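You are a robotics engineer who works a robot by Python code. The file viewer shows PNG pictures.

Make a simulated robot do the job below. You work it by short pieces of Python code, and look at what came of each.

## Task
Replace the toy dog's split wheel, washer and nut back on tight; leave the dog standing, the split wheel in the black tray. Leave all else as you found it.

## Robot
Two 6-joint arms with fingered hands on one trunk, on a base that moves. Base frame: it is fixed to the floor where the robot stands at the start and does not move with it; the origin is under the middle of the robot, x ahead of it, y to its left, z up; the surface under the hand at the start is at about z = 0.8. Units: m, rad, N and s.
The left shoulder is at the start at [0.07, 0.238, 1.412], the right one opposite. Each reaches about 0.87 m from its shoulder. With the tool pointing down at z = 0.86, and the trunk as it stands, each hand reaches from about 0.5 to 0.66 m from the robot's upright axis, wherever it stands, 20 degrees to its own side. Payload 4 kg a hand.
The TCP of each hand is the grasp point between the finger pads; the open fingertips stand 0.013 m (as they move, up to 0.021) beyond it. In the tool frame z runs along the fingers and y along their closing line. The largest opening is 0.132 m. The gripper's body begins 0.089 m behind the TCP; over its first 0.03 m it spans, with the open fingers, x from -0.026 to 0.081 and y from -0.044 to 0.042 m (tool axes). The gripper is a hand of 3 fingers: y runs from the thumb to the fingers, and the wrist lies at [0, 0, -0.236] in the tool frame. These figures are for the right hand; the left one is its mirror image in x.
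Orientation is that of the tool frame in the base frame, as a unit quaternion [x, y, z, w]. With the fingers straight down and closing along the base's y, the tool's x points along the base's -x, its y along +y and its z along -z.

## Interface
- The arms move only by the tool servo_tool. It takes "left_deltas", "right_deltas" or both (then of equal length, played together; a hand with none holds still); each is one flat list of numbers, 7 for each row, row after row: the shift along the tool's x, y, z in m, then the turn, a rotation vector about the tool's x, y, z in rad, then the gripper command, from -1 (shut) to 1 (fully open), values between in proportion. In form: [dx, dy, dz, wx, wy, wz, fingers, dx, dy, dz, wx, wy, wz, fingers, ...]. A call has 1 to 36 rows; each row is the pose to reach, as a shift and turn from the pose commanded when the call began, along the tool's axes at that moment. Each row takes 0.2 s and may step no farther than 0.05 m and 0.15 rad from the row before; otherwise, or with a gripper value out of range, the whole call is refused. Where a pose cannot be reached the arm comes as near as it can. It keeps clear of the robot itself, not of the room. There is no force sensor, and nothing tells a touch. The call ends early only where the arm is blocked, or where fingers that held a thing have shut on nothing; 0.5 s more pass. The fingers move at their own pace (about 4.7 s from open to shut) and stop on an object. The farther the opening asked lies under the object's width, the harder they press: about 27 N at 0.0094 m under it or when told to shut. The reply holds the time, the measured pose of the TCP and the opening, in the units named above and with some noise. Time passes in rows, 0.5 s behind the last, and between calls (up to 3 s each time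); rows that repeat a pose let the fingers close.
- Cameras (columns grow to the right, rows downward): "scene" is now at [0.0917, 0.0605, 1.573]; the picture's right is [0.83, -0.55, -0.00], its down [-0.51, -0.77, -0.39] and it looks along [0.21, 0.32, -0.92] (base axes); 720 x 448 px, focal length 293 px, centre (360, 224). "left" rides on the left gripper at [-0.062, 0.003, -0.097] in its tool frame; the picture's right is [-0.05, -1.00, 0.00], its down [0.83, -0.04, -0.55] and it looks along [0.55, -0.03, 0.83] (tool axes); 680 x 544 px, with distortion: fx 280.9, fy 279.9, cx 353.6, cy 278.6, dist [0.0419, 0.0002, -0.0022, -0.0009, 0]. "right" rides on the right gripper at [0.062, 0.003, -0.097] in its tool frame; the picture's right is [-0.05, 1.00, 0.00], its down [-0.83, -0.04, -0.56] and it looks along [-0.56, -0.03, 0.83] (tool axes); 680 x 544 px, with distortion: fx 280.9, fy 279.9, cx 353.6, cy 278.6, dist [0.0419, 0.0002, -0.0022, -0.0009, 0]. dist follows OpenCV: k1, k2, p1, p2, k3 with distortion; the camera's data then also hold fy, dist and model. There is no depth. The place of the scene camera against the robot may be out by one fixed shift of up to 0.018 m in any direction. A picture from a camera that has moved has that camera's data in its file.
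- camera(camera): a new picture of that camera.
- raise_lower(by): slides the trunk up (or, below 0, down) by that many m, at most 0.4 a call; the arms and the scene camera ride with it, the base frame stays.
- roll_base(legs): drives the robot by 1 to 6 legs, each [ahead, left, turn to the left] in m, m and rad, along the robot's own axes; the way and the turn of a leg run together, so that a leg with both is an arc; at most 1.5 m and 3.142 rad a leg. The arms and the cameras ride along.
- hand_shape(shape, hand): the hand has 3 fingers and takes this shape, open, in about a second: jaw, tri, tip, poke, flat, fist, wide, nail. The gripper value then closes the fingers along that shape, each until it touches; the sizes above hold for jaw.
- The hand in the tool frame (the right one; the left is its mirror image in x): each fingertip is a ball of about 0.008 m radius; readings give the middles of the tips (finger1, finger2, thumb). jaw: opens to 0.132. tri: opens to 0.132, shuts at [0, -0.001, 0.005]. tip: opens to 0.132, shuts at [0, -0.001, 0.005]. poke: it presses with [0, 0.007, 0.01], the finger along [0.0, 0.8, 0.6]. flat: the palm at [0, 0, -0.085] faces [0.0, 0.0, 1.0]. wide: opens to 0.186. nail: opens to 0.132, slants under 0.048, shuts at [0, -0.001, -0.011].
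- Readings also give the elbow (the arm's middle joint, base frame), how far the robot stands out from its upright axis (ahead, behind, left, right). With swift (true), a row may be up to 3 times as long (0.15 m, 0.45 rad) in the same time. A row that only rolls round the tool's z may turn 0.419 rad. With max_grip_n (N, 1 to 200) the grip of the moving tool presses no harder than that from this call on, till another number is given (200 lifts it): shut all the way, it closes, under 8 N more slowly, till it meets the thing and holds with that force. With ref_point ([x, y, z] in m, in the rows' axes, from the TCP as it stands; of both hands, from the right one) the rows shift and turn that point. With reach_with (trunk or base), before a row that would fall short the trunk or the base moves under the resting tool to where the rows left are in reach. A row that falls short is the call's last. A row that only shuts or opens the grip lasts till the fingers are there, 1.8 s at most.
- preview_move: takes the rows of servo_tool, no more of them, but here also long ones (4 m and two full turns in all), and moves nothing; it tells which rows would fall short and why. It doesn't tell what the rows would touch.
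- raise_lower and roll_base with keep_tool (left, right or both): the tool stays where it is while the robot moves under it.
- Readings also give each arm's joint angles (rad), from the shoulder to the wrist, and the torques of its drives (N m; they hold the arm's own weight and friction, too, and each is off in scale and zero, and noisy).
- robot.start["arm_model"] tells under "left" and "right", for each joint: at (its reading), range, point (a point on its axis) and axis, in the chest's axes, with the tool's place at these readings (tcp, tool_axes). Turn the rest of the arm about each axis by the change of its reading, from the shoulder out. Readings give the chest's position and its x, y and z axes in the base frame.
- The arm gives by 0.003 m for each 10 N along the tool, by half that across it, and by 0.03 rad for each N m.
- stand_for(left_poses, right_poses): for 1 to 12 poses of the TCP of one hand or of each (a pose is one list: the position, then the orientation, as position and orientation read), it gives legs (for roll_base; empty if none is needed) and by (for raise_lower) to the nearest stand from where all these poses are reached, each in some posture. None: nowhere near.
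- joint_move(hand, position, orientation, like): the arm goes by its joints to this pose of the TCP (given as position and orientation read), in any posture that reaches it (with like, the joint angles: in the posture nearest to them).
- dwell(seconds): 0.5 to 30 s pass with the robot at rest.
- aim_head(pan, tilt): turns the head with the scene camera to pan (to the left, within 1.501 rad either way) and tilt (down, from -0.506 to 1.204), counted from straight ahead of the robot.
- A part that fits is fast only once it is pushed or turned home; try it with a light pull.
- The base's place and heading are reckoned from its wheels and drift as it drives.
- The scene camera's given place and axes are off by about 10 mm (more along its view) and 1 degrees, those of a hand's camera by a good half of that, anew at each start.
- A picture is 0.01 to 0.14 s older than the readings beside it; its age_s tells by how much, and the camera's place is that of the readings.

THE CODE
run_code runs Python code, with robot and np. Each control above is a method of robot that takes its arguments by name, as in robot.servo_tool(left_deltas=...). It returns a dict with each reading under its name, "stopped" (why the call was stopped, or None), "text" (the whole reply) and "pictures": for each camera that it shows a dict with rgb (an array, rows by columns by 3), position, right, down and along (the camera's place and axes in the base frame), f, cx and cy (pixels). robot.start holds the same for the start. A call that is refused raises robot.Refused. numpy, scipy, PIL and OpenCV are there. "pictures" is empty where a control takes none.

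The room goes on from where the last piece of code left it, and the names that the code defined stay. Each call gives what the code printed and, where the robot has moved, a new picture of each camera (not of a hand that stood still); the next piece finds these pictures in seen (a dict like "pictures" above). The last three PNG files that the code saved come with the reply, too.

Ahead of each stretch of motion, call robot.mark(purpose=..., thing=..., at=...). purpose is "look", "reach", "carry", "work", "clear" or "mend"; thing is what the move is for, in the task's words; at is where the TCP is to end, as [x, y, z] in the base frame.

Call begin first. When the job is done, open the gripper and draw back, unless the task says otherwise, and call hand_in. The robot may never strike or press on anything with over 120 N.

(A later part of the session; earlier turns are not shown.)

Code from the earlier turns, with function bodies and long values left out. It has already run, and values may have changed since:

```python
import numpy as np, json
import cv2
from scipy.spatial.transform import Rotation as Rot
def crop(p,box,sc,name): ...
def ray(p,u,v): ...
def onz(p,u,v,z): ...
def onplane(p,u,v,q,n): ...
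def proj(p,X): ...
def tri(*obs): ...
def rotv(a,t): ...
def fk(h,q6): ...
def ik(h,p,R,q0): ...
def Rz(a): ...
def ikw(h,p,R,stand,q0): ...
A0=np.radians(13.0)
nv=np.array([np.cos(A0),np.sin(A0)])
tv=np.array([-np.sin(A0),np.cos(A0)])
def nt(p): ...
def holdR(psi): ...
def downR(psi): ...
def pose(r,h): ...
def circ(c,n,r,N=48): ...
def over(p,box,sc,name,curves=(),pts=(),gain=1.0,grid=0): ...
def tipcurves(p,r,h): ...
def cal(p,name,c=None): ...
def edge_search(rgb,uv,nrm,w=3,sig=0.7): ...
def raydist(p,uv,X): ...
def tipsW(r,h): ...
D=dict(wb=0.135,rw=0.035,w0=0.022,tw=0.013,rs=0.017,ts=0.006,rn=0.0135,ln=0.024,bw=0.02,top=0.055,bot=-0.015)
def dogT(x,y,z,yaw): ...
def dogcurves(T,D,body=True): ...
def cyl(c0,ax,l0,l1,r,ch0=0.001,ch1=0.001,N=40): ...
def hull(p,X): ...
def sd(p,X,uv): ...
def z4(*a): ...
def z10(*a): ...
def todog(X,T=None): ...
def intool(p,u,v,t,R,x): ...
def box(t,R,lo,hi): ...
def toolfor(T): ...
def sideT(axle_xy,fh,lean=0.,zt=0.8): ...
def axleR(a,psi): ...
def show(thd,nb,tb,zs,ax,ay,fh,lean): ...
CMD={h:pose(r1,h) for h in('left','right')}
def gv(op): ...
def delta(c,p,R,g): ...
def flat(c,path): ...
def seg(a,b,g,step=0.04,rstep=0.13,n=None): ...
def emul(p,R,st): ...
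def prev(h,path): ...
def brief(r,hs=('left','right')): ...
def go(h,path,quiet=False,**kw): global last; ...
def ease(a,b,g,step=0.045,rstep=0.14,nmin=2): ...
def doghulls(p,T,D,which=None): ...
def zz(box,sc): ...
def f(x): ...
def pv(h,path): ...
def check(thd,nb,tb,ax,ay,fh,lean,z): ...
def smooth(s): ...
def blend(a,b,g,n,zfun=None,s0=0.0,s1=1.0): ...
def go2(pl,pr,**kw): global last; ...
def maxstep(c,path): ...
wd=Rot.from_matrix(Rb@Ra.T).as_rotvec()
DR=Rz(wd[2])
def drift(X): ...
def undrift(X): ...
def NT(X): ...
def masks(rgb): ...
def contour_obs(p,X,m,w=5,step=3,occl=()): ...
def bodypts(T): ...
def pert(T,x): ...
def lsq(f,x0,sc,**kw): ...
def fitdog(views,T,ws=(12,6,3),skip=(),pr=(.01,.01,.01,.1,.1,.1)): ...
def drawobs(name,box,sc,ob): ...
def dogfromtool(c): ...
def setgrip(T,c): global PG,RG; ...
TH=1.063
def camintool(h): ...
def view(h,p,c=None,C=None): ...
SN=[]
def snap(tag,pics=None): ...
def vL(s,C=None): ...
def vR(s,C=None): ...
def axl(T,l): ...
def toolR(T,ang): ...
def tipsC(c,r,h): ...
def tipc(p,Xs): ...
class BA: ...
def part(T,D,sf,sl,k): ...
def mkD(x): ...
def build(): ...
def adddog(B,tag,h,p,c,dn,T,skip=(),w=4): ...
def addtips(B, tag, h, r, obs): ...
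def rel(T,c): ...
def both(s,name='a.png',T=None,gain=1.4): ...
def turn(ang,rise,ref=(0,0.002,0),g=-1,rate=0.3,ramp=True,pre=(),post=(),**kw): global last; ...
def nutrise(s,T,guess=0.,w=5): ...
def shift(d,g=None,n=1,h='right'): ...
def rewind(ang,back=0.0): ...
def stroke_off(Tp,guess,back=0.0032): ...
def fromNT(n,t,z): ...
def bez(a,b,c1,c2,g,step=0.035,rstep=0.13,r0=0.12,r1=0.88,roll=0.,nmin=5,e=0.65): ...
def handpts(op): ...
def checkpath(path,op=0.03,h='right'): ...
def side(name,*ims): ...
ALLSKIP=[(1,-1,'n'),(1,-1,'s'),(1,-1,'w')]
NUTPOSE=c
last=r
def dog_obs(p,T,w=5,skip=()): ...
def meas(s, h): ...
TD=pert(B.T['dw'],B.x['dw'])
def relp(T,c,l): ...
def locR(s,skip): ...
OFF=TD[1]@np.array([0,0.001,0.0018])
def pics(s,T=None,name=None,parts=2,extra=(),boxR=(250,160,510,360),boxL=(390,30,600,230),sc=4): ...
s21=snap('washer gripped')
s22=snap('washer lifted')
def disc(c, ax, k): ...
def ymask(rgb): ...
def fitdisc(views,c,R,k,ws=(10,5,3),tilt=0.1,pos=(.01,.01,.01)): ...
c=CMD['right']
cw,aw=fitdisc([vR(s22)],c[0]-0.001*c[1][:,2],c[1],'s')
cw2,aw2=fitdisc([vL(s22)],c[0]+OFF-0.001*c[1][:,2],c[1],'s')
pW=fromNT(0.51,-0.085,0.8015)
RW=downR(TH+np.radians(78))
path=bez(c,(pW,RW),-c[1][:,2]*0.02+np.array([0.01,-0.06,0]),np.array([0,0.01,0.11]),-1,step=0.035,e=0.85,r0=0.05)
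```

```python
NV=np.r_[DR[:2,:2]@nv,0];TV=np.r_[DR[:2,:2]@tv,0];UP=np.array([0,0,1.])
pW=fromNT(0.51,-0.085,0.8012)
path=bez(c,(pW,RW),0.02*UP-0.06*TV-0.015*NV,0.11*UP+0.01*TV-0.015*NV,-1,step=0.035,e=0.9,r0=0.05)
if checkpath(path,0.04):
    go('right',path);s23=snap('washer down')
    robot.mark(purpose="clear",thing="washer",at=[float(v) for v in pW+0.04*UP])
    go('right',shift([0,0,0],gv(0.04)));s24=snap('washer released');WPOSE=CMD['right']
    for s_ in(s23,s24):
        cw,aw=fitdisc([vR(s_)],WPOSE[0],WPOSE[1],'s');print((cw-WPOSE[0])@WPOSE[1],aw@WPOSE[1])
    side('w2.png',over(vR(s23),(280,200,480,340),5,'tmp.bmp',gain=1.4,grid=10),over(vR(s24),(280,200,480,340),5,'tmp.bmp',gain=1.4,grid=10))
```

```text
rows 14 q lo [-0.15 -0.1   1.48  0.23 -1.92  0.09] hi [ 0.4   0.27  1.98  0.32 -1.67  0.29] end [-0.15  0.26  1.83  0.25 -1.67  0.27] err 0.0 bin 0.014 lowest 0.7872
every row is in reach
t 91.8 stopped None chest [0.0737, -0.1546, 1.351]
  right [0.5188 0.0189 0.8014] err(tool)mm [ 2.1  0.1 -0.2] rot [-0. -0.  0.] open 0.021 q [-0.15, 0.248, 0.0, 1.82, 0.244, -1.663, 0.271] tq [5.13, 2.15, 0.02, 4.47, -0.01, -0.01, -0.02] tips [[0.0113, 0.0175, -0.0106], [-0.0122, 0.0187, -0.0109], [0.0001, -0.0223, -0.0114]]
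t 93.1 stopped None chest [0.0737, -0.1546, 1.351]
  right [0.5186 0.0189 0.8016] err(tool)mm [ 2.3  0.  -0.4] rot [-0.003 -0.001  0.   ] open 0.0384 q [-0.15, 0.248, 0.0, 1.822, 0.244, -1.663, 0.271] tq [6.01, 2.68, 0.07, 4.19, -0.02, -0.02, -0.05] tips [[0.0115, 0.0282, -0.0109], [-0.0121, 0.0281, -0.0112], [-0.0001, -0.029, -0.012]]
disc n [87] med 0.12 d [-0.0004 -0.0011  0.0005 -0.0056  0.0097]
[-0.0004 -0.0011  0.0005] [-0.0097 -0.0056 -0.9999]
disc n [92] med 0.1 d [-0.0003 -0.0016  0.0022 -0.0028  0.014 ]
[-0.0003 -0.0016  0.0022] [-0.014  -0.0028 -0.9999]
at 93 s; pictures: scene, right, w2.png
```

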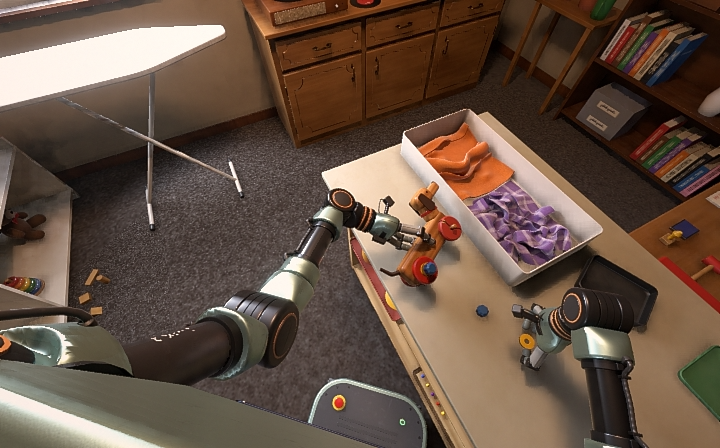

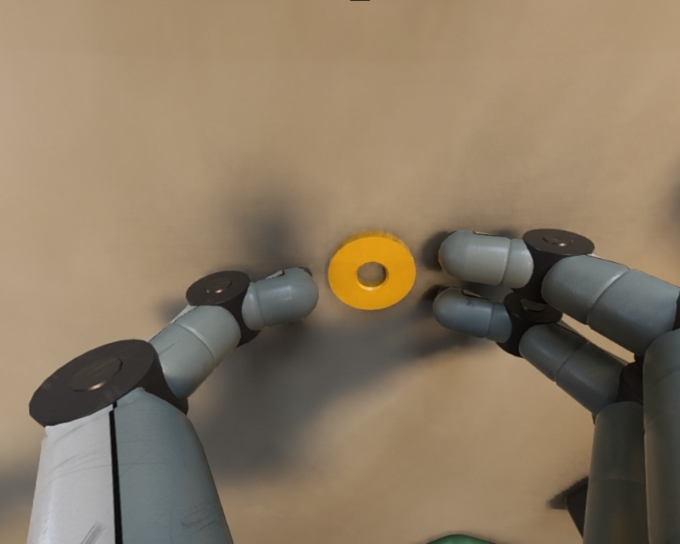

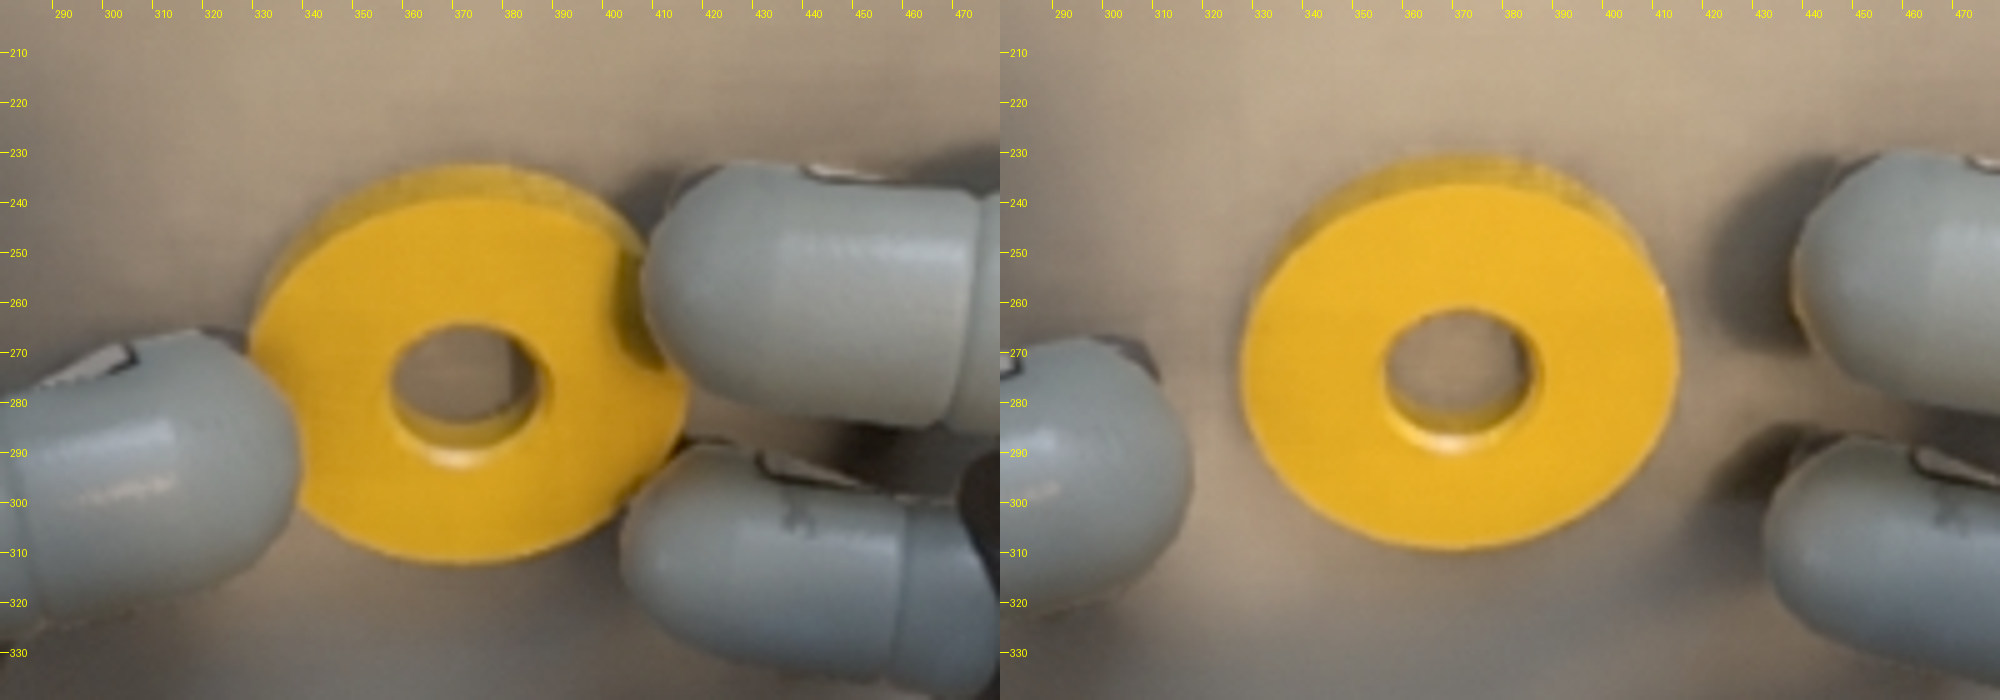

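```python
WASH=cw.copy()
c=CMD['right'];up=(c[0]+0.035*UP,c[1]);go('right',ease(c,up,gv(0.04),nmin=2),quiet=True)
Rwh=toolR(TD,np.radians(32));pwh=axl(TD,0.0368)-0.0005*Rwh[:,1]-OFF
robot.mark(purpose="reach",thing="split wheel",at=[float(v) for v in pwh])
last=robot.hand_shape(shape='jaw',hand='right')
hov=(pwh-0.028*Rwh[:,2],Rwh)
path=bez(up,hov,0.10*UP-0.02*NV,-Rwh[:,2]*0.06,gv(0.08),r0=0.0,r1=0.9,step=0.033,e=0.4)
ok=checkpath(path,0.095);print([NT(p).round(3) for p,R,g in path])
if ok:
    path+=ease(hov,(pwh,Rwh),gv(0.08),nmin=3)
    go('right',path,max_grip_n=14,quiet=True);brief(last);s25=snap('at wheel')
    WSKIP=[(1,-1,'n'),(1,-1,'s')]
    T25=locR(s25,WSKIP);print(relp(T25,s25['cr'],0.031));pics(s25,T25,parts=1)
```

```text
rows 12 q lo [-0.15 -0.1   1.47  0.31 -1.95 -0.12] hi [ 0.41  0.33  2.05  0.42 -1.71  0.32] end [ 0.41 -0.1   1.47  0.31 -1.71 -0.12] err 0.0 bin 0.011 lowest 0.8399
every row is in reach
[array([ 0.506, -0.082,  0.855]), array([ 0.503, -0.07 ,  0.876]), array([ 0.5  , -0.051,  0.895]), array([ 0.499, -0.025,  0.911]), array([0.497, 0.005, 0.923]), array([0.496, 0.037, 0.933]), array([0.496, 0.069, 0.94 ]), array([0.495, 0.101, 0.944]), array([0.494, 0.132, 0.944]), array([0.493, 0.159, 0.941]), array([0.491, 0.182, 0.933]), array([0.488, 0.195, 0.919])]
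at 95 s; pictures: scene, right
```

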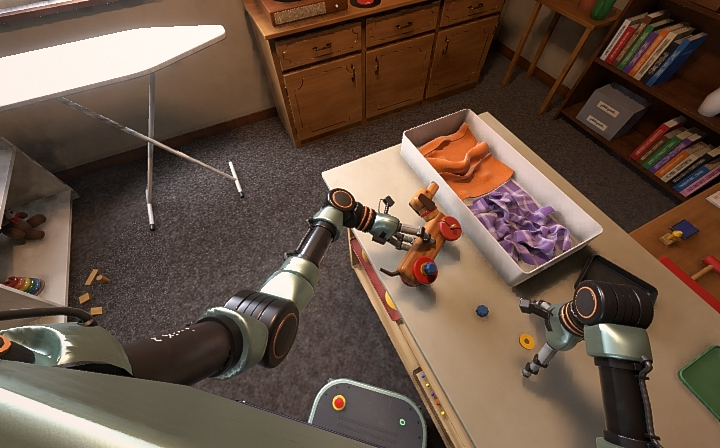

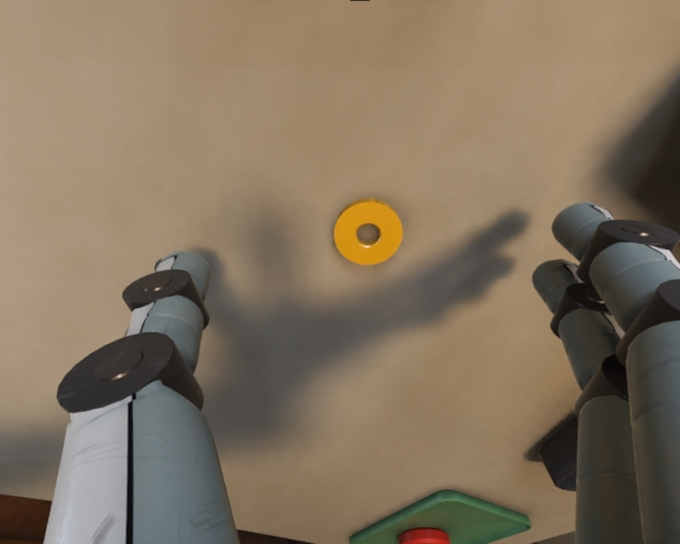

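```python
s24b=snap('above washer')
path=bez(up,hov,0.11*UP-0.055*NV,-Rwh[:,2]*0.06-0.01*NV,gv(0.08),r0=0.0,r1=0.8,step=0.033,e=0.4)
ok=checkpath(path,0.10)
WSKIP=[(1,-1,'n'),(1,-1,'s')]
if ok:
    path+=ease(hov,(pwh,Rwh),gv(0.08),nmin=3)
    go('right',path,max_grip_n=14,quiet=True);brief(last);s25=snap('at wheel')
    T25=locR(s25,WSKIP);print(relp(T25,s25['cr'],0.031));pics(s25,T25,parts=1)
```

```text
rows 13 q lo [-0.16 -0.1   1.47  0.31 -1.95 -0.12] hi [ 0.41  0.33  2.11  0.43 -1.71  0.32] end [ 0.41 -0.1   1.47  0.31 -1.71 -0.12] err 0.0 bin 0.023 lowest 0.8374
every row is in reach
t 98.5 stopped None chest [0.0735, -0.1548, 1.35]
  left [0.3612 0.2853 0.8717] err(tool)mm [-1.4  0.2 -1.1] rot [ 0.001  0.002 -0.001] open 0.0354 q [0.356, -0.117, 0.0, 1.004, 1.075, -1.374, 1.25] tq [12.2, -5.09, -0.83, 6.2, 1.8, -0.36, -0.46] tips [[-0.0113, 0.0264, 0.005], [0.0124, 0.0267, 0.0046], [0.0003, -0.0232, 0.0025]]
  right [0.4352 0.2971 0.8925] err(tool)mm [-0.2  0.7  1.4] rot [ 0.001 -0.001  0.007] open 0.0785 q [0.41, -0.12, 0.0, 1.377, 0.29, -1.621, -0.14] tq [15.05, -1.28, 0.02, 4.44, 0.5, 0.16, -0.08] tips [[0.0114, 0.0478, 0.0055], [-0.0118, 0.0481, 0.0064], [0.0001, -0.0491, 0.0041]]
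fit n 196 med 0.15 d [-0.0011 -0.0012 -0.002   0.0001 -0.0002  0.0002]
[ 0.0004 -0.0005  0.0056]
at 98 s; pictures: scene, right, v24.png
```

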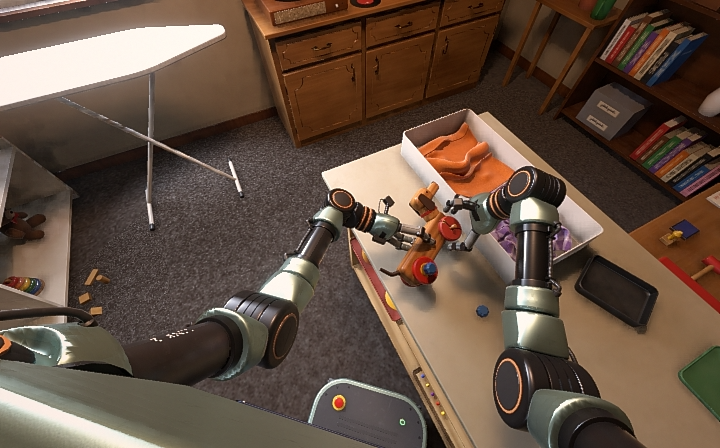

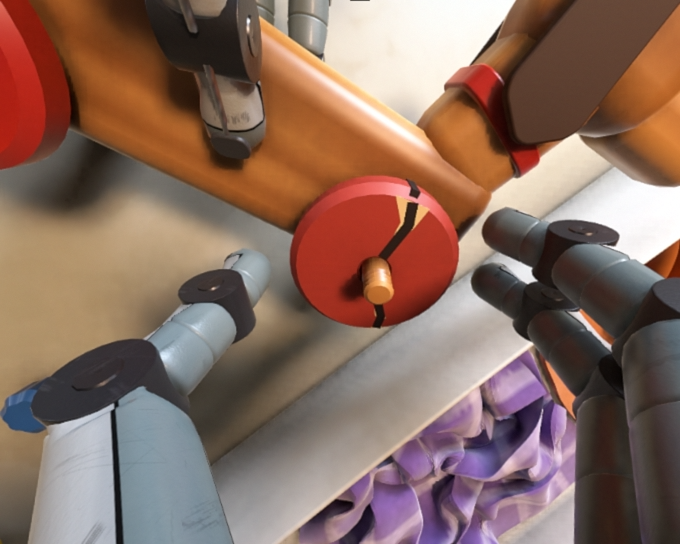

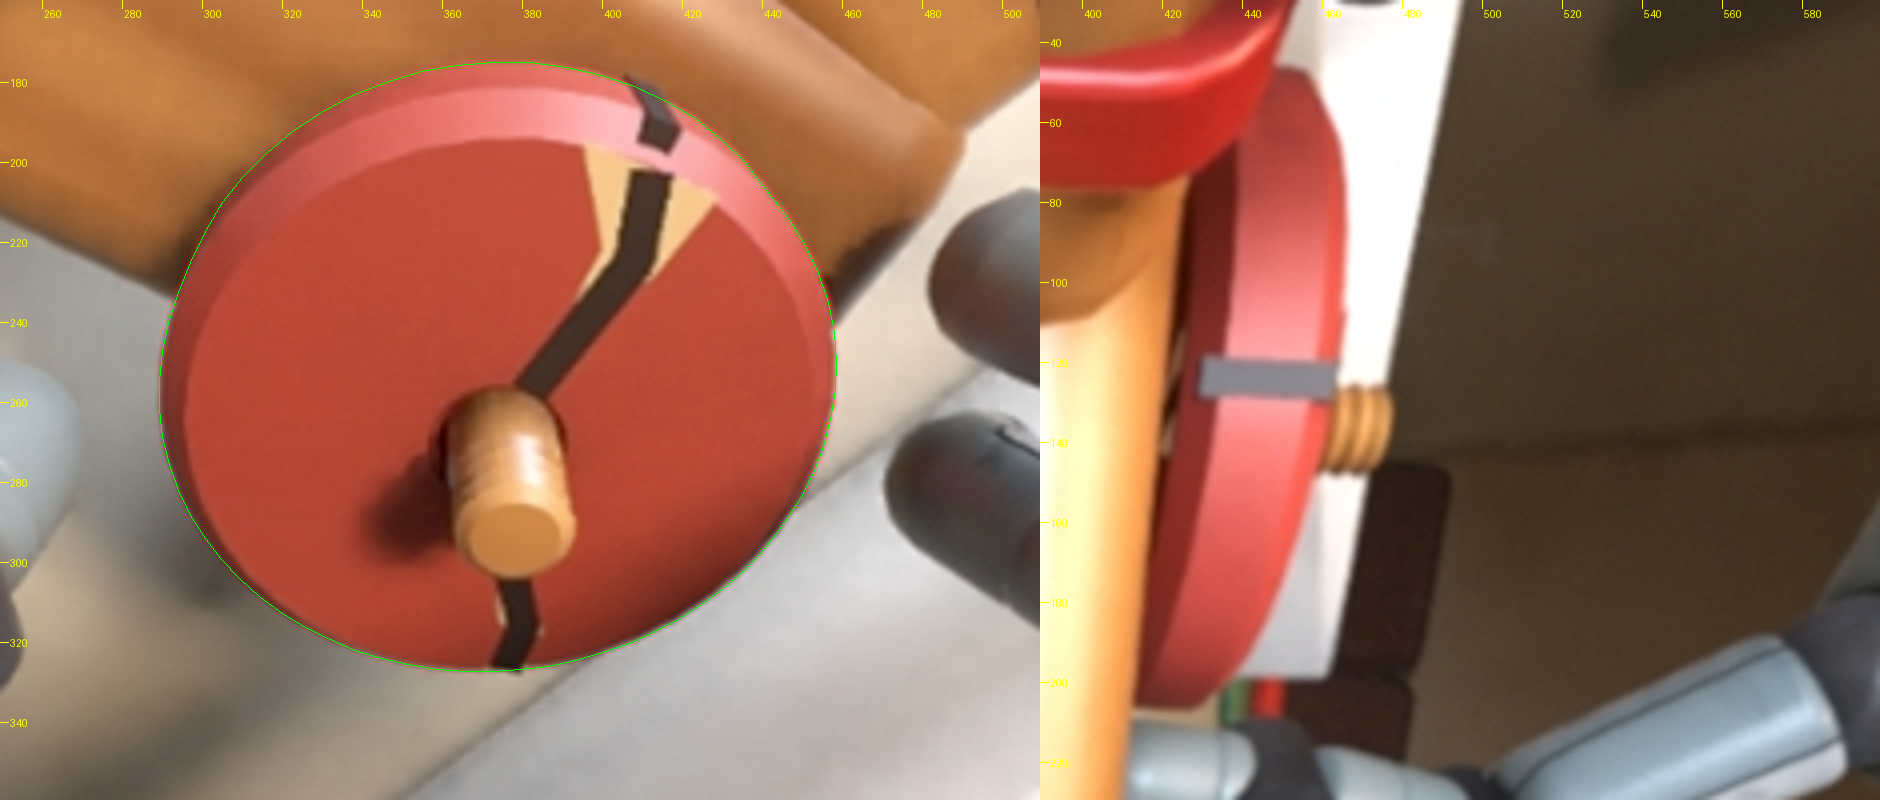

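```python
go('right',shift([0,0,0],-1),quiet=True);brief(last);s26=snap('wheel gripped');T26=locR(s26,WSKIP);e=relp(T26,s26['cr'],0.031);print(e)
if 0.05<last['right_opening']<0.068:
    d=relp(T25,s25['cr'],0.031)-e;d[2]=0;print(d)
    robot.mark(purpose="carry",thing="split wheel",at=[float(v) for v in drift([0.787,0.085,0.817])])
    c=CMD['right'];path=[(c[0]+c[1]@(d+[0,0,-z]),c[1],-1) for z in(0.002,0.007,0.014,0.022,0.03,0.038,0.044)]
    go('right',path,quiet=True);brief(last);s27=snap('wheel lifted');pics(s27,boxL=(390,20,620,220))
```

```text
t 100.1 stopped None chest [0.0736, -0.1549, 1.35]
  left [0.3612 0.2853 0.8717] err(tool)mm [-1.4  0.2 -1.1] rot [ 0.001  0.002 -0.001] open 0.0354 q [0.356, -0.117, 0.0, 1.004, 1.075, -1.374, 1.25] tq [12.19, -4.85, -0.65, 6.37, 1.83, -0.34, -0.45] tips [[-0.0113, 0.0264, 0.005], [0.0124, 0.0267, 0.0046], [0.0003, -0.0232, 0.0025]]
  right [0.4347 0.2971 0.8929] err(tool)mm [0.4 0.6 1.2] rot [ 0.001 -0.001  0.007] open 0.0561 q [0.41, -0.122, 0.0, 1.379, 0.288, -1.621, -0.14] tq [15.11, -1.74, 0.0, 4.53, 0.53, 0.12, -0.05] tips [[0.0117, 0.0365, 0.0044], [-0.0121, 0.0364, 0.0041], [-0.0001, -0.0374, 0.0045]]
fit n 184 med 0.18 d [-0.0003 -0.0019 -0.0016  0.     -0.005   0.0065]
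[0.0005 0.0007 0.0053]
[-0.     -0.0011  0.    ]
t 101.9 stopped None chest [0.0736, -0.155, 1.35]
  left [0.3613 0.2852 0.8717] err(tool)mm [-1.4  0.2 -1. ] rot [ 0.001  0.002 -0.001] open 0.0354 q [0.356, -0.117, 0.0, 1.002, 1.075, -1.374, 1.25] tq [12.62, -5.15, -0.86, 6.43, 1.81, -0.31, -0.4] tips [[-0.0113, 0.0264, 0.005], [0.0124, 0.0267, 0.0046], [0.0003, -0.0232, 0.0025]]
  right [0.4462 0.2841 0.9332] err(tool)mm [1.4 2.4 1.4] rot [-0.001 -0.     0.006] open 0.0561 q [0.41, -0.087, 0.0, 1.513, 0.328, -1.749, -0.103] tq [15.74, -0.72, -0.03, 4.07, 0.52, 0.09, -0.03] tips [[0.0127, 0.0359, 0.005], [-0.0121, 0.0364, 0.0041], [-0.0001, -0.0374, 0.0045]]
at 102 s; pictures: scene, right, v26.png
```

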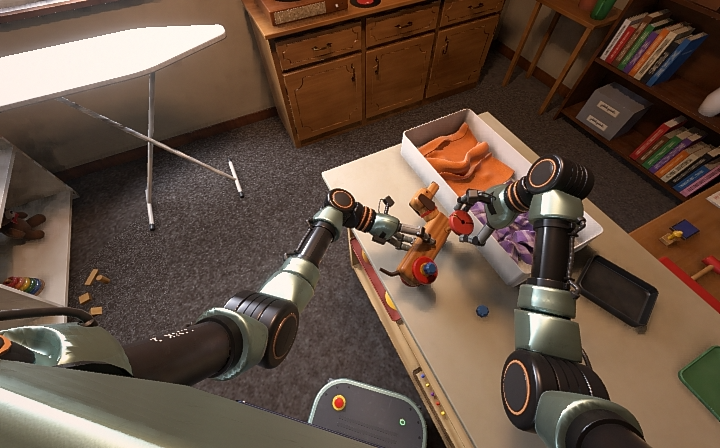

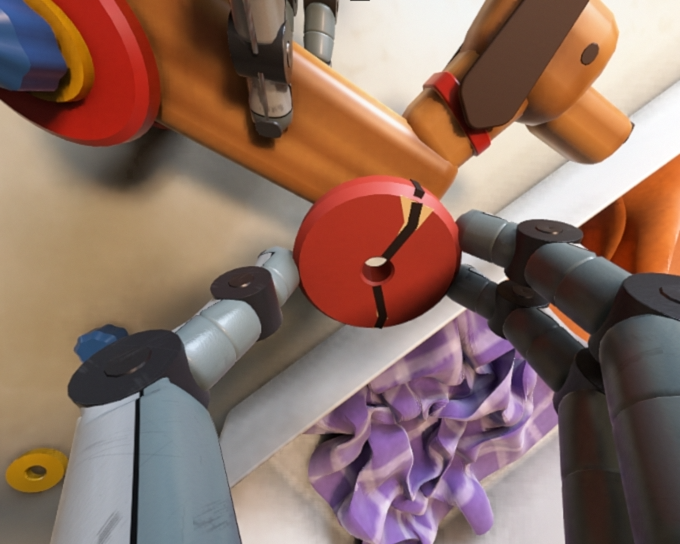

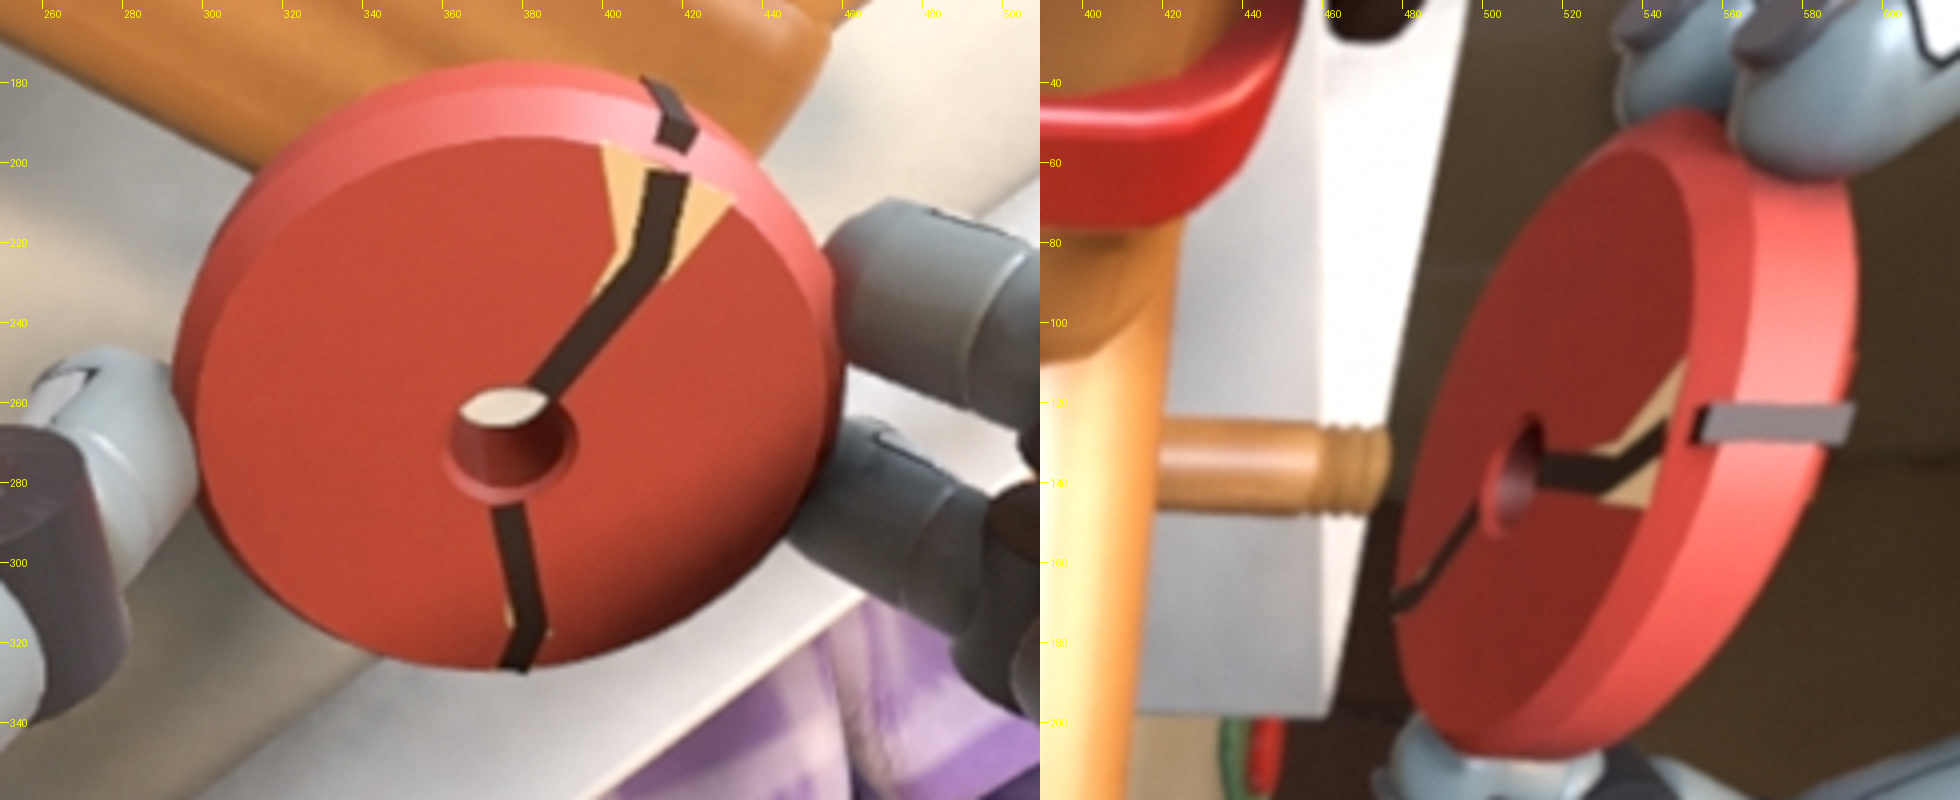

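```python
Sn=cal(seen['scene'],'scene')
corr=WASH-onz(Sn,527,341,0.805);print(corr,NUTPOSE[0]-onz(Sn,482,311,0.812))
cs=[onz(Sn,u,v,0.82)+corr*[1,1,0] for u,v in((594,254),(658,290),(645,327),(574,288))];print([NT(x).round(3) for x in cs],NT(np.mean(cs,0)))
HN=A0+wd[2]  # heading of n in the present frame
pB=fromNT(0.785,-0.095,0.85);RB=downR(HN+np.radians(204))
c=CMD['right'];WHOFF=c
path=bez(c,(pB,RB),0.03*UP-0.10*TV+0.02*NV,0.14*UP-0.03*NV,-1,step=0.045,e=0.7,r0=0.05,r1=0.95)
ok=checkpath(path,0.064);print([NT(p).round(3) for p,R,g in path])
if ok and np.linalg.norm(NT(np.mean(cs,0))[:2]-[0.785,-0.095])<0.015:
    go('right',path);s28=snap('over tray')
```

```text
[ 0.0104 -0.0002 -0.006 ] [0.0131 0.0019 0.0025]
[array([0.813, 0.003, 0.82 ]), array([ 0.872, -0.136,  0.82 ]), array([ 0.764, -0.181,  0.82 ]), array([ 0.692, -0.042,  0.82 ])] [ 0.7852 -0.0888  0.82  ]
rows 14 q lo [ 0.38 -0.06  0.82  0.35 -1.95 -1.48] hi [ 0.6   0.58  1.64  0.68 -1.5  -0.11] end [ 0.6   0.53  0.82  0.43 -1.5  -1.48] err 0.0 bin 0.033 lowest 0.836
every row is in reach
[array([0.494, 0.174, 0.937]), array([0.504, 0.154, 0.943]), array([0.52 , 0.129, 0.948]), array([0.541, 0.101, 0.953]), array([0.568, 0.071, 0.956]), array([0.599, 0.041, 0.957]), array([0.631, 0.011, 0.956]), array([ 0.665, -0.017,  0.951]), array([ 0.698, -0.043,  0.941]), array([ 0.729, -0.065,  0.927]), array([ 0.754, -0.081,  0.907]), array([ 0.772, -0.091,  0.885]), array([ 0.781, -0.094,  0.864]), array([ 0.785, -0.095,  0.85 ])]
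t 105.9 stopped None chest [0.0755, -0.1539, 1.35]
  right [0.7927 0.0632 0.8498] err(tool)mm [-1.3  0.4  0.2] rot [ 0.001 -0.004  0.005] open 0.0561 q [0.604, 0.531, 0.0, 0.812, 0.429, -1.487, -1.48] tq [16.34, 6.37, 0.18, 4.12, 0.05, -0.11, -0.05] tips [[0.0127, 0.0359, 0.005], [-0.0121, 0.0364, 0.0041], [-0.0001, -0.0374, 0.0045]]
at 106 s; pictures: scene, right
```

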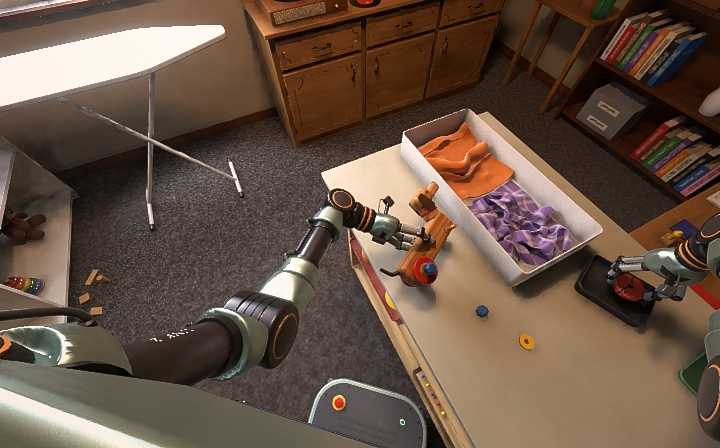

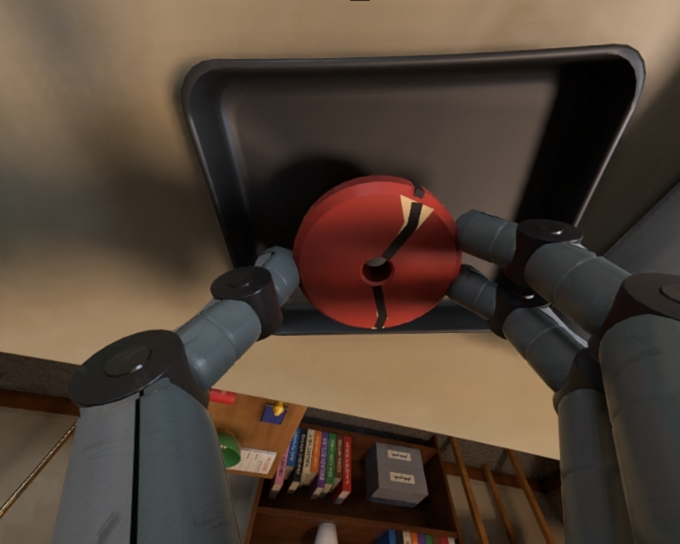

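```python
c=CMD['right'];q=vR(s28)
E={k:(onz(q,*uv,0.821)-c[0])@c[1] for k,uv in dict(near=(400,53),far=(330,334),l=(205,180),r=(605,165)).items()};print(E)
off=np.array([(E['near'][0]+E['far'][0])/2,(E['l'][1]+E['r'][1])/2,0]);print(off)
pB2=c[0]+c[1]@off;pB2[2]=0.8185
go('right',ease(c,(pB2,RB),-1,nmin=4));s29=snap('in tray')
robot.mark(purpose="clear",thing="split wheel",at=[float(v) for v in pB2+0.04*UP])
go('right',shift([0,0,0],gv(0.076)));s30=snap('tray released');c=CMD['right']
for s_ in(s29,s30):
    cw,aw=fitdisc([vR(s_)],c[0]+0.013*c[1][:,2],c[1],'w');print((cw-c[0])@c[1],aw@c[1],cw)
```

```text
{'near': array([0.0654, 0.0109, 0.029 ]), 'far': array([-0.0619, -0.0253,  0.029 ]), 'l': array([ 0.0291, -0.0673,  0.029 ]), 'r': array([0.0252, 0.0932, 0.029 ])}
[0.0017 0.0129 0.    ]
t 107.2 stopped None chest [0.0752, -0.154, 1.35]
  right [0.7802 0.0735 0.8185] err(tool)mm [ 1.1  3.1 -0. ] rot [-0.001 -0.004  0.005] open 0.0561 q [0.63, 0.48, 0.0, 0.698, 0.389, -1.393, -1.491] tq [16.15, 5.74, -0.06, 3.39, 0.02, 0.01, -0.11] tips [[0.0127, 0.0359, 0.005], [-0.0121, 0.0364, 0.0041], [-0.0001, -0.0374, 0.0045]]
t 108.7 stopped None chest [0.0753, -0.1539, 1.35]
  right [0.7804 0.0735 0.8184] err(tool)mm [1.  3.  0.1] rot [-0.001 -0.004  0.005] open 0.0794 q [0.632, 0.48, 0.0, 0.696, 0.387, -1.393, -1.491] tq [15.9, 5.36, 0.09, 3.9, -0.08, -0.04, -0.07] tips [[0.0119, 0.0466, 0.0048], [-0.0116, 0.0488, 0.0051], [-0.0006, -0.0474, 0.0046]]
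disc n [152] med 0.57 d [-0.0007  0.0013  0.0002  0.0521  0.0218]
[-0.0007  0.0013  0.0132] [-0.0217  0.0521 -0.9984] [0.7827 0.0731 0.8053]
disc n [184] med 0.56 d [ 0.0001 -0.0003 -0.0001 -0.0001  0.0872]
[ 0.0001 -0.0003  0.0129] [-0.0871 -0.0001 -0.9962] [0.7829 0.0713 0.8056]
at 109 s; pictures: scene, right
```

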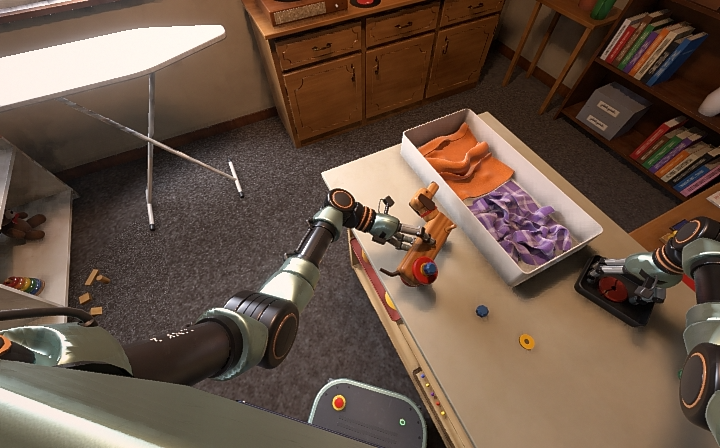

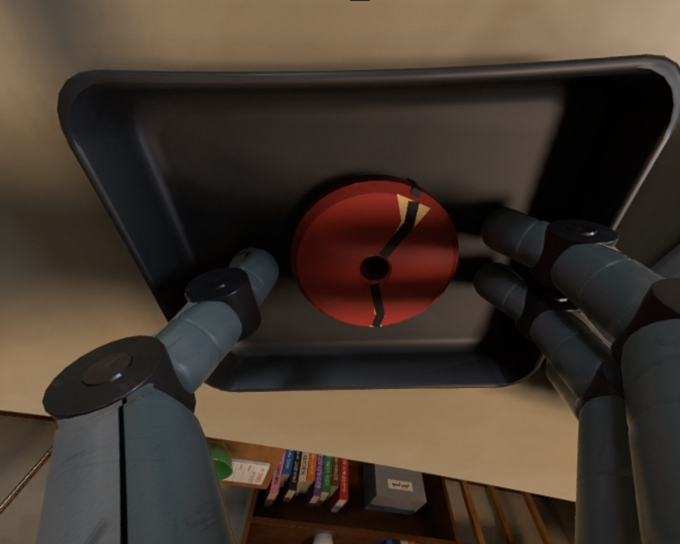

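```python
pG=fromNT(0.812,-0.395,0.858);RGn=downR(HN+np.radians(215))
c=CMD['right'];path=bez(c,(pG,RGn),0.12*UP,0.05*UP+0.03*TV,gv(0.078),step=0.045,e=0.6)
ok=checkpath(path,0.08);print([NT(p).round(3) for p,R,g in path])
if ok:
    robot.mark(purpose="reach",thing="new wheel",at=[float(v) for v in np.r_[pG[:2],0.818]])
    go('right',path);s31=snap('over new');c=CMD['right']
```

```text
rows 11 q lo [ 0.1   0.5   0.72  0.41 -1.62 -2.05] hi [ 0.6   1.08  1.11  1.11 -1.3  -1.47] end [ 0.16  1.05  0.72  1.09 -1.3  -2.05] err 0.0 bin 0.033 lowest 0.8226
every row is in reach
[array([ 0.778, -0.086,  0.837]), array([ 0.78 , -0.099,  0.86 ]), array([ 0.783, -0.126,  0.881]), array([ 0.787, -0.162,  0.894]), array([ 0.792, -0.203,  0.901]), array([ 0.797, -0.245,  0.902]), array([ 0.802, -0.287,  0.899]), array([ 0.806, -0.325,  0.892]), array([ 0.809, -0.358,  0.882]), array([ 0.811, -0.382,  0.87 ]), array([ 0.812, -0.395,  0.858])]
t 111.4 stopped None chest [0.077, -0.1557, 1.3501]
  right [ 0.8766 -0.2253  0.8586] err(tool)mm [-0.1  1.7 -0.6] rot [-0.002 -0.001 -0.002] open 0.0784 q [0.143, 1.045, 0.0, 0.737, 1.101, -1.293, -2.049] tq [6.61, 12.53, 0.17, 2.08, -0.14, 0.04, -0.03] tips [[0.0119, 0.0466, 0.0048], [-0.0125, 0.047, 0.006], [-0.001, -0.0481, 0.0048]]
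at 111 s; pictures: scene, right
```

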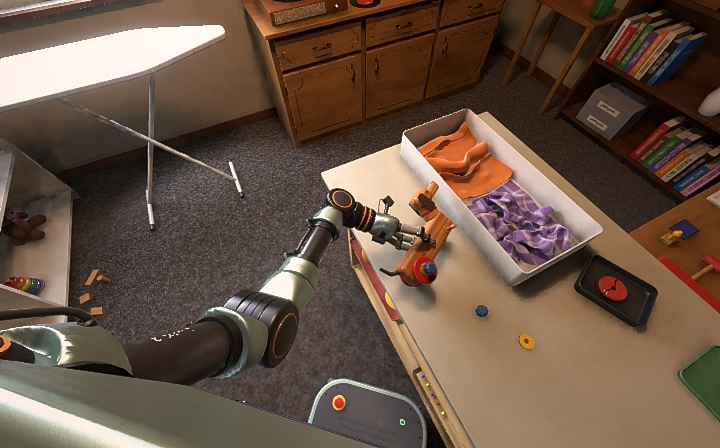

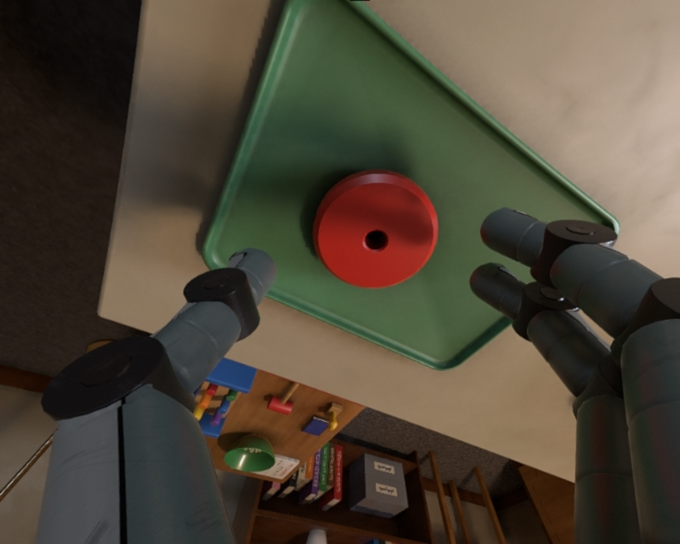

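```python
q=vR(s31);g0=onz(q,377,240,0.818);g0[2]=0.8035
cw,aw=fitdisc([q],g0,c[1],'w',tilt=0.001);print((cw-c[0])@c[1],aw,cw)
over(q,(290,150,460,310),6,'w3.png',[hull(q,disc(cw,aw,'w'))[2],circ(cw+aw*D['tw'],aw,0.0062),circ(cw+aw*D['tw'],aw,D['rw']-D['cw'])],gain=1.6,grid=10)
```

```text
disc n [181] med 0.18 d [ 0.0006 -0.0011 -0.0018 -0.0002  0.0001]
[-0.0066  0.0027  0.0527] [ 0.0002 -0.0001  1.    ] [ 0.8803 -0.2199  0.8053]
at 111 s; pictures: w3.png
```

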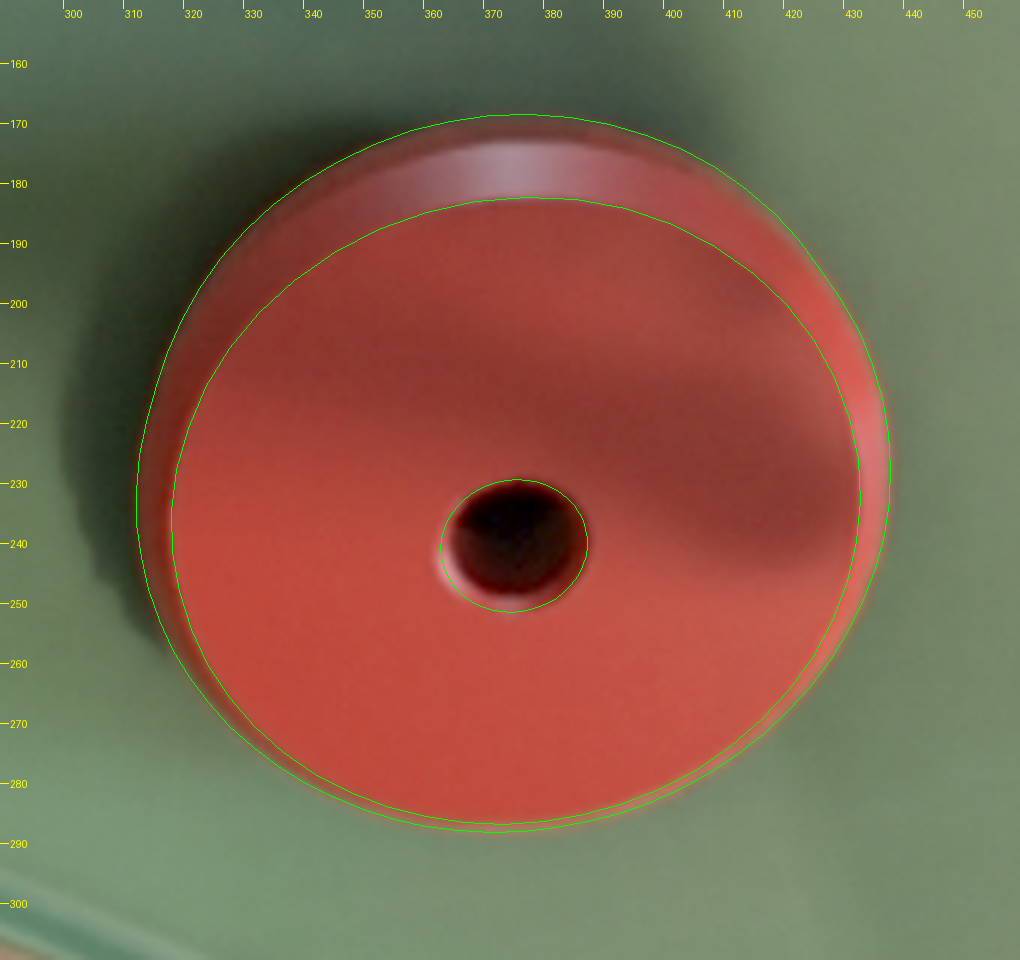

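```python
pG2=c[0]+c[1]@[-0.0066,0.002,0];pG2[2]=0.819
path=bez(c,(pG2,RGn),(pG2-c[0])*[0.7,0.7,0.3],0.02*UP,gv(0.078),nmin=4,e=0.6)
if checkpath(path,0.08):
    go('right',path);s32=snap('at new');c=CMD['right']
    cw,aw=fitdisc([vR(s32)],c[0]+0.014*c[1][:,2],c[1],'w',tilt=0.001);e=(cw-c[0])@c[1];print(e)
    if abs(e[0])<0.003 and abs(e[1])<0.004 and e[2]<0.0158:
        go('right',shift([0,0,0],-1));s33=snap('new gripped')
        cw,aw=fitdisc([vR(s33)],c[0]+0.014*c[1][:,2],c[1],'w');print((cw-c[0])@c[1],aw@c[1])
```

```text
rows 4 q lo [ 0.21  0.93  0.39  0.89 -1.29 -2.23] hi [ 0.42  1.02  0.67  1.05 -1.21 -2.08] end [ 0.42  0.93  0.39  0.89 -1.21 -2.23] err 0.0 bin 0.339 lowest 0.805
every row is in reach
t 112.7 stopped None chest [0.0768, -0.1557, 1.3501]
  right [ 0.8788 -0.2197  0.8187] err(tool)mm [0.9 2.  0.3] rot [-0.002 -0.001 -0.002] open 0.0784 q [0.407, 0.925, 0.0, 0.408, 0.904, -1.211, -2.218] tq [8.94, 11.0, 0.0, 2.37, -0.11, 0.04, -0.09] tips [[0.0119, 0.0466, 0.0048], [-0.0125, 0.047, 0.006], [-0.001, -0.0481, 0.0048]]
disc n [227] med 0.15 d [-0.0006  0.0016 -0.0003 -0.0005  0.0001]
[-0.0006  0.0016  0.0137]
t 114.2 stopped None chest [0.0769, -0.1557, 1.3501]
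  right [ 0.8789 -0.2198  0.8187] err(tool)mm [0.9 1.8 0.3] rot [-0.002 -0.001 -0.002] open 0.0557 q [0.405, 0.925, 0.0, 0.408, 0.902, -1.211, -2.218] tq [8.81, 10.9, 0.13, 2.49, -0.02, -0.03, -0.05] tips [[0.0122, 0.0352, 0.0056], [-0.0123, 0.0362, 0.0049], [-0.0006, -0.0368, 0.005]]
disc n [209] med 0.18 d [-0.0002  0.0002 -0.0005 -0.0153 -0.004 ]
[-0.0002  0.0002  0.0135] [ 0.004  -0.0153 -0.9999]
at 114 s; pictures: scene, right
```

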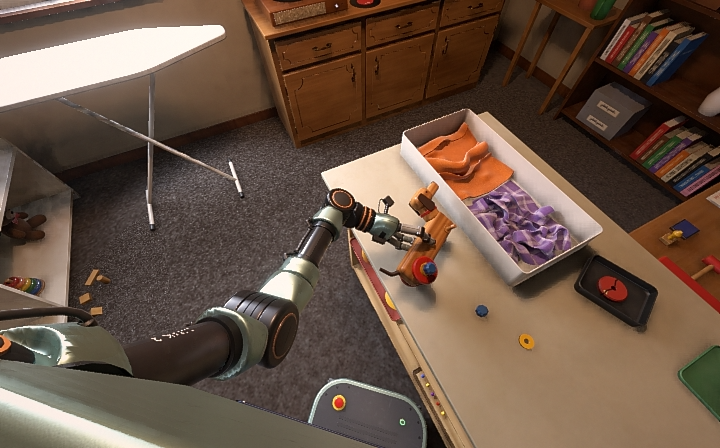

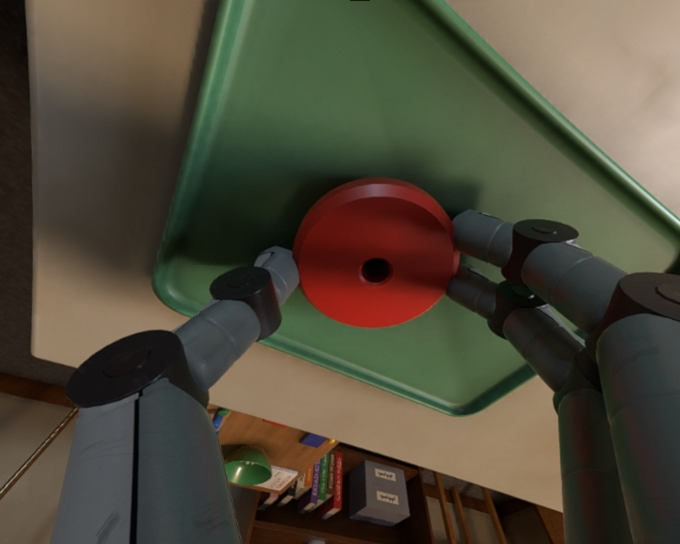

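```python
OFF=TD[1]@np.array([0.0008,0.0013,0.0019])
c=CMD['right'];hw=np.array([-0.0002,0.0002,0.0135])
def tcp_for(l,h,R): return axl(TD,l)-R@h-OFF
h1=(tcp_for(0.072,hw,Rwh),Rwh);h2=(tcp_for(0.059,hw,Rwh),Rwh)
path=bez(c,h1,0.17*UP,-Rwh[:,2]*0.07,-1,step=0.048,e=0.55,r0=0.06,r1=0.9)+seg(h1,h2,-1,n=2)
ok=checkpath(path,0.064);print([NT(p).round(3) for p,R,g in path[::2]])
if ok:
    robot.mark(purpose="carry",thing="new wheel",at=[float(v) for v in tcp_for(0.0236,hw,Rwh)])
    go('right',path,quiet=True);brief(last);s34=snap('new hover')
def align(s,k,h,skip):
    c=s['cr']
    Tl,_=fitdog([vL(s)],TD,ws=(6,3),skip=skip,pr=(.01,.01,.01,.002,.002,.002))
    Tr=locR(s,skip)
    cr_,ar_=fitdisc([vR(s)],c[0]+c[1]@h,c[1],k)
    cl_,al_=fitdisc([vL(s)],c[0]+OFF+c[1]@h,c[1],k)
    o=np.array([D['wb']/2,0,0])
    print('in hand',((cr_-c[0])@c[1]*1000).round(1),(ar_@c[1]).round(3))
    print('right view f,l,u mm',((todog(cr_,Tr)-o)*1000).round(1),(ar_@Tr[1]).round(3))
    print('left view f,l,u mm',((todog(cl_,Tl)-o)*1000).round(1),(al_@Tl[1]).round(3))
    l=-todog(cl_,Tl)[1];ax_=Tl[1][:,1]
    a=over(vL(s),(430,95,540,180),9,'tmp.bmp',[circ(axl(Tl,x),ax_,0.0047) for x in(0.04,0.052,l)]+[circ(cl_,al_,0.0062)],gain=1.4,grid=10)
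    b=over(vR(s),(250,160,510,351),4,'tmp.bmp',[hull(vR(s),disc(cr_,ar_,k))[2]],gain=1.3,grid=20)
    side('v%d.png'%len(SN),a,b);return Tl,Tr
Tl,Tr=align(s34,'w',hw,ALLSKIP)
```

```text
rows 22 q lo [-0.08 -0.09  0.6   0.32 -1.92 -2.12] hi [ 0.41  1.2   1.73  1.34 -1.28 -0.07] end [ 0.41 -0.09  1.49  0.32 -1.74 -0.11] err 0.0 bin 0.034 lowest 0.8239
every row is in reach
[array([ 0.815, -0.387,  0.838]), array([ 0.8  , -0.36 ,  0.881]), array([ 0.77 , -0.307,  0.916]), array([ 0.731, -0.239,  0.942]), array([ 0.688, -0.162,  0.959]), array([ 0.643, -0.082,  0.969]), array([ 0.599, -0.004,  0.973]), array([0.559, 0.068, 0.972]), array([0.524, 0.129, 0.965]), array([0.499, 0.174, 0.95 ]), array([0.49 , 0.189, 0.932])]
t 119.7 stopped None chest [0.0748, -0.1548, 1.3508]
  left [0.3621 0.2842 0.8712] err(tool)mm [-0.8  0.   0.3] rot [ 0.001  0.002 -0.001] open 0.0354 q [0.356, -0.117, 0.0, 1.002, 1.075, -1.374, 1.25] tq [12.54, -4.97, -1.05, 6.75, 1.9, -0.39, -0.38] tips [[-0.0113, 0.0264, 0.005], [0.0124, 0.0267, 0.0046], [0.0003, -0.0232, 0.0025]]
  right [0.4421 0.2865 0.9268] err(tool)mm [2.8 1.2 1.1] rot [-0.002 -0.003 -0.001] open 0.0557 q [0.403, -0.099, 0.0, 1.496, 0.311, -1.723, -0.115] tq [15.57, -0.65, -0.05, 4.43, 0.58, 0.17, -0.09] tips [[0.0122, 0.0352, 0.0056], [-0.0123, 0.0362, 0.0049], [-0.0006, -0.0368, 0.005]]
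fit n 248 med 0.46 d [-0.0006  0.0001 -0.0009 -0.0063 -0.0009 -0.0019]
fit n 95 med 0.16 d [-0.0006 -0.0012 -0.0021  0.     -0.     -0.    ]
disc n [214] med 0.19 d [-0.0002 -0.0001  0.0005  0.0018 -0.0036]
disc n [162] med 0.14 d [ 0.0005 -0.0016  0.0008  0.0057  0.0084]
in hand [-0.4  0.1 14. ] [ 0.004  0.002 -1.   ]
right view f,l,u mm [ -0.2 -58.6   0. ] [-0.    -1.     0.004]
left view f,l,u mm [ -0.8 -58.2   0. ] [ 0.011 -1.    -0.01 ]
at 120 s; pictures: scene, right
```

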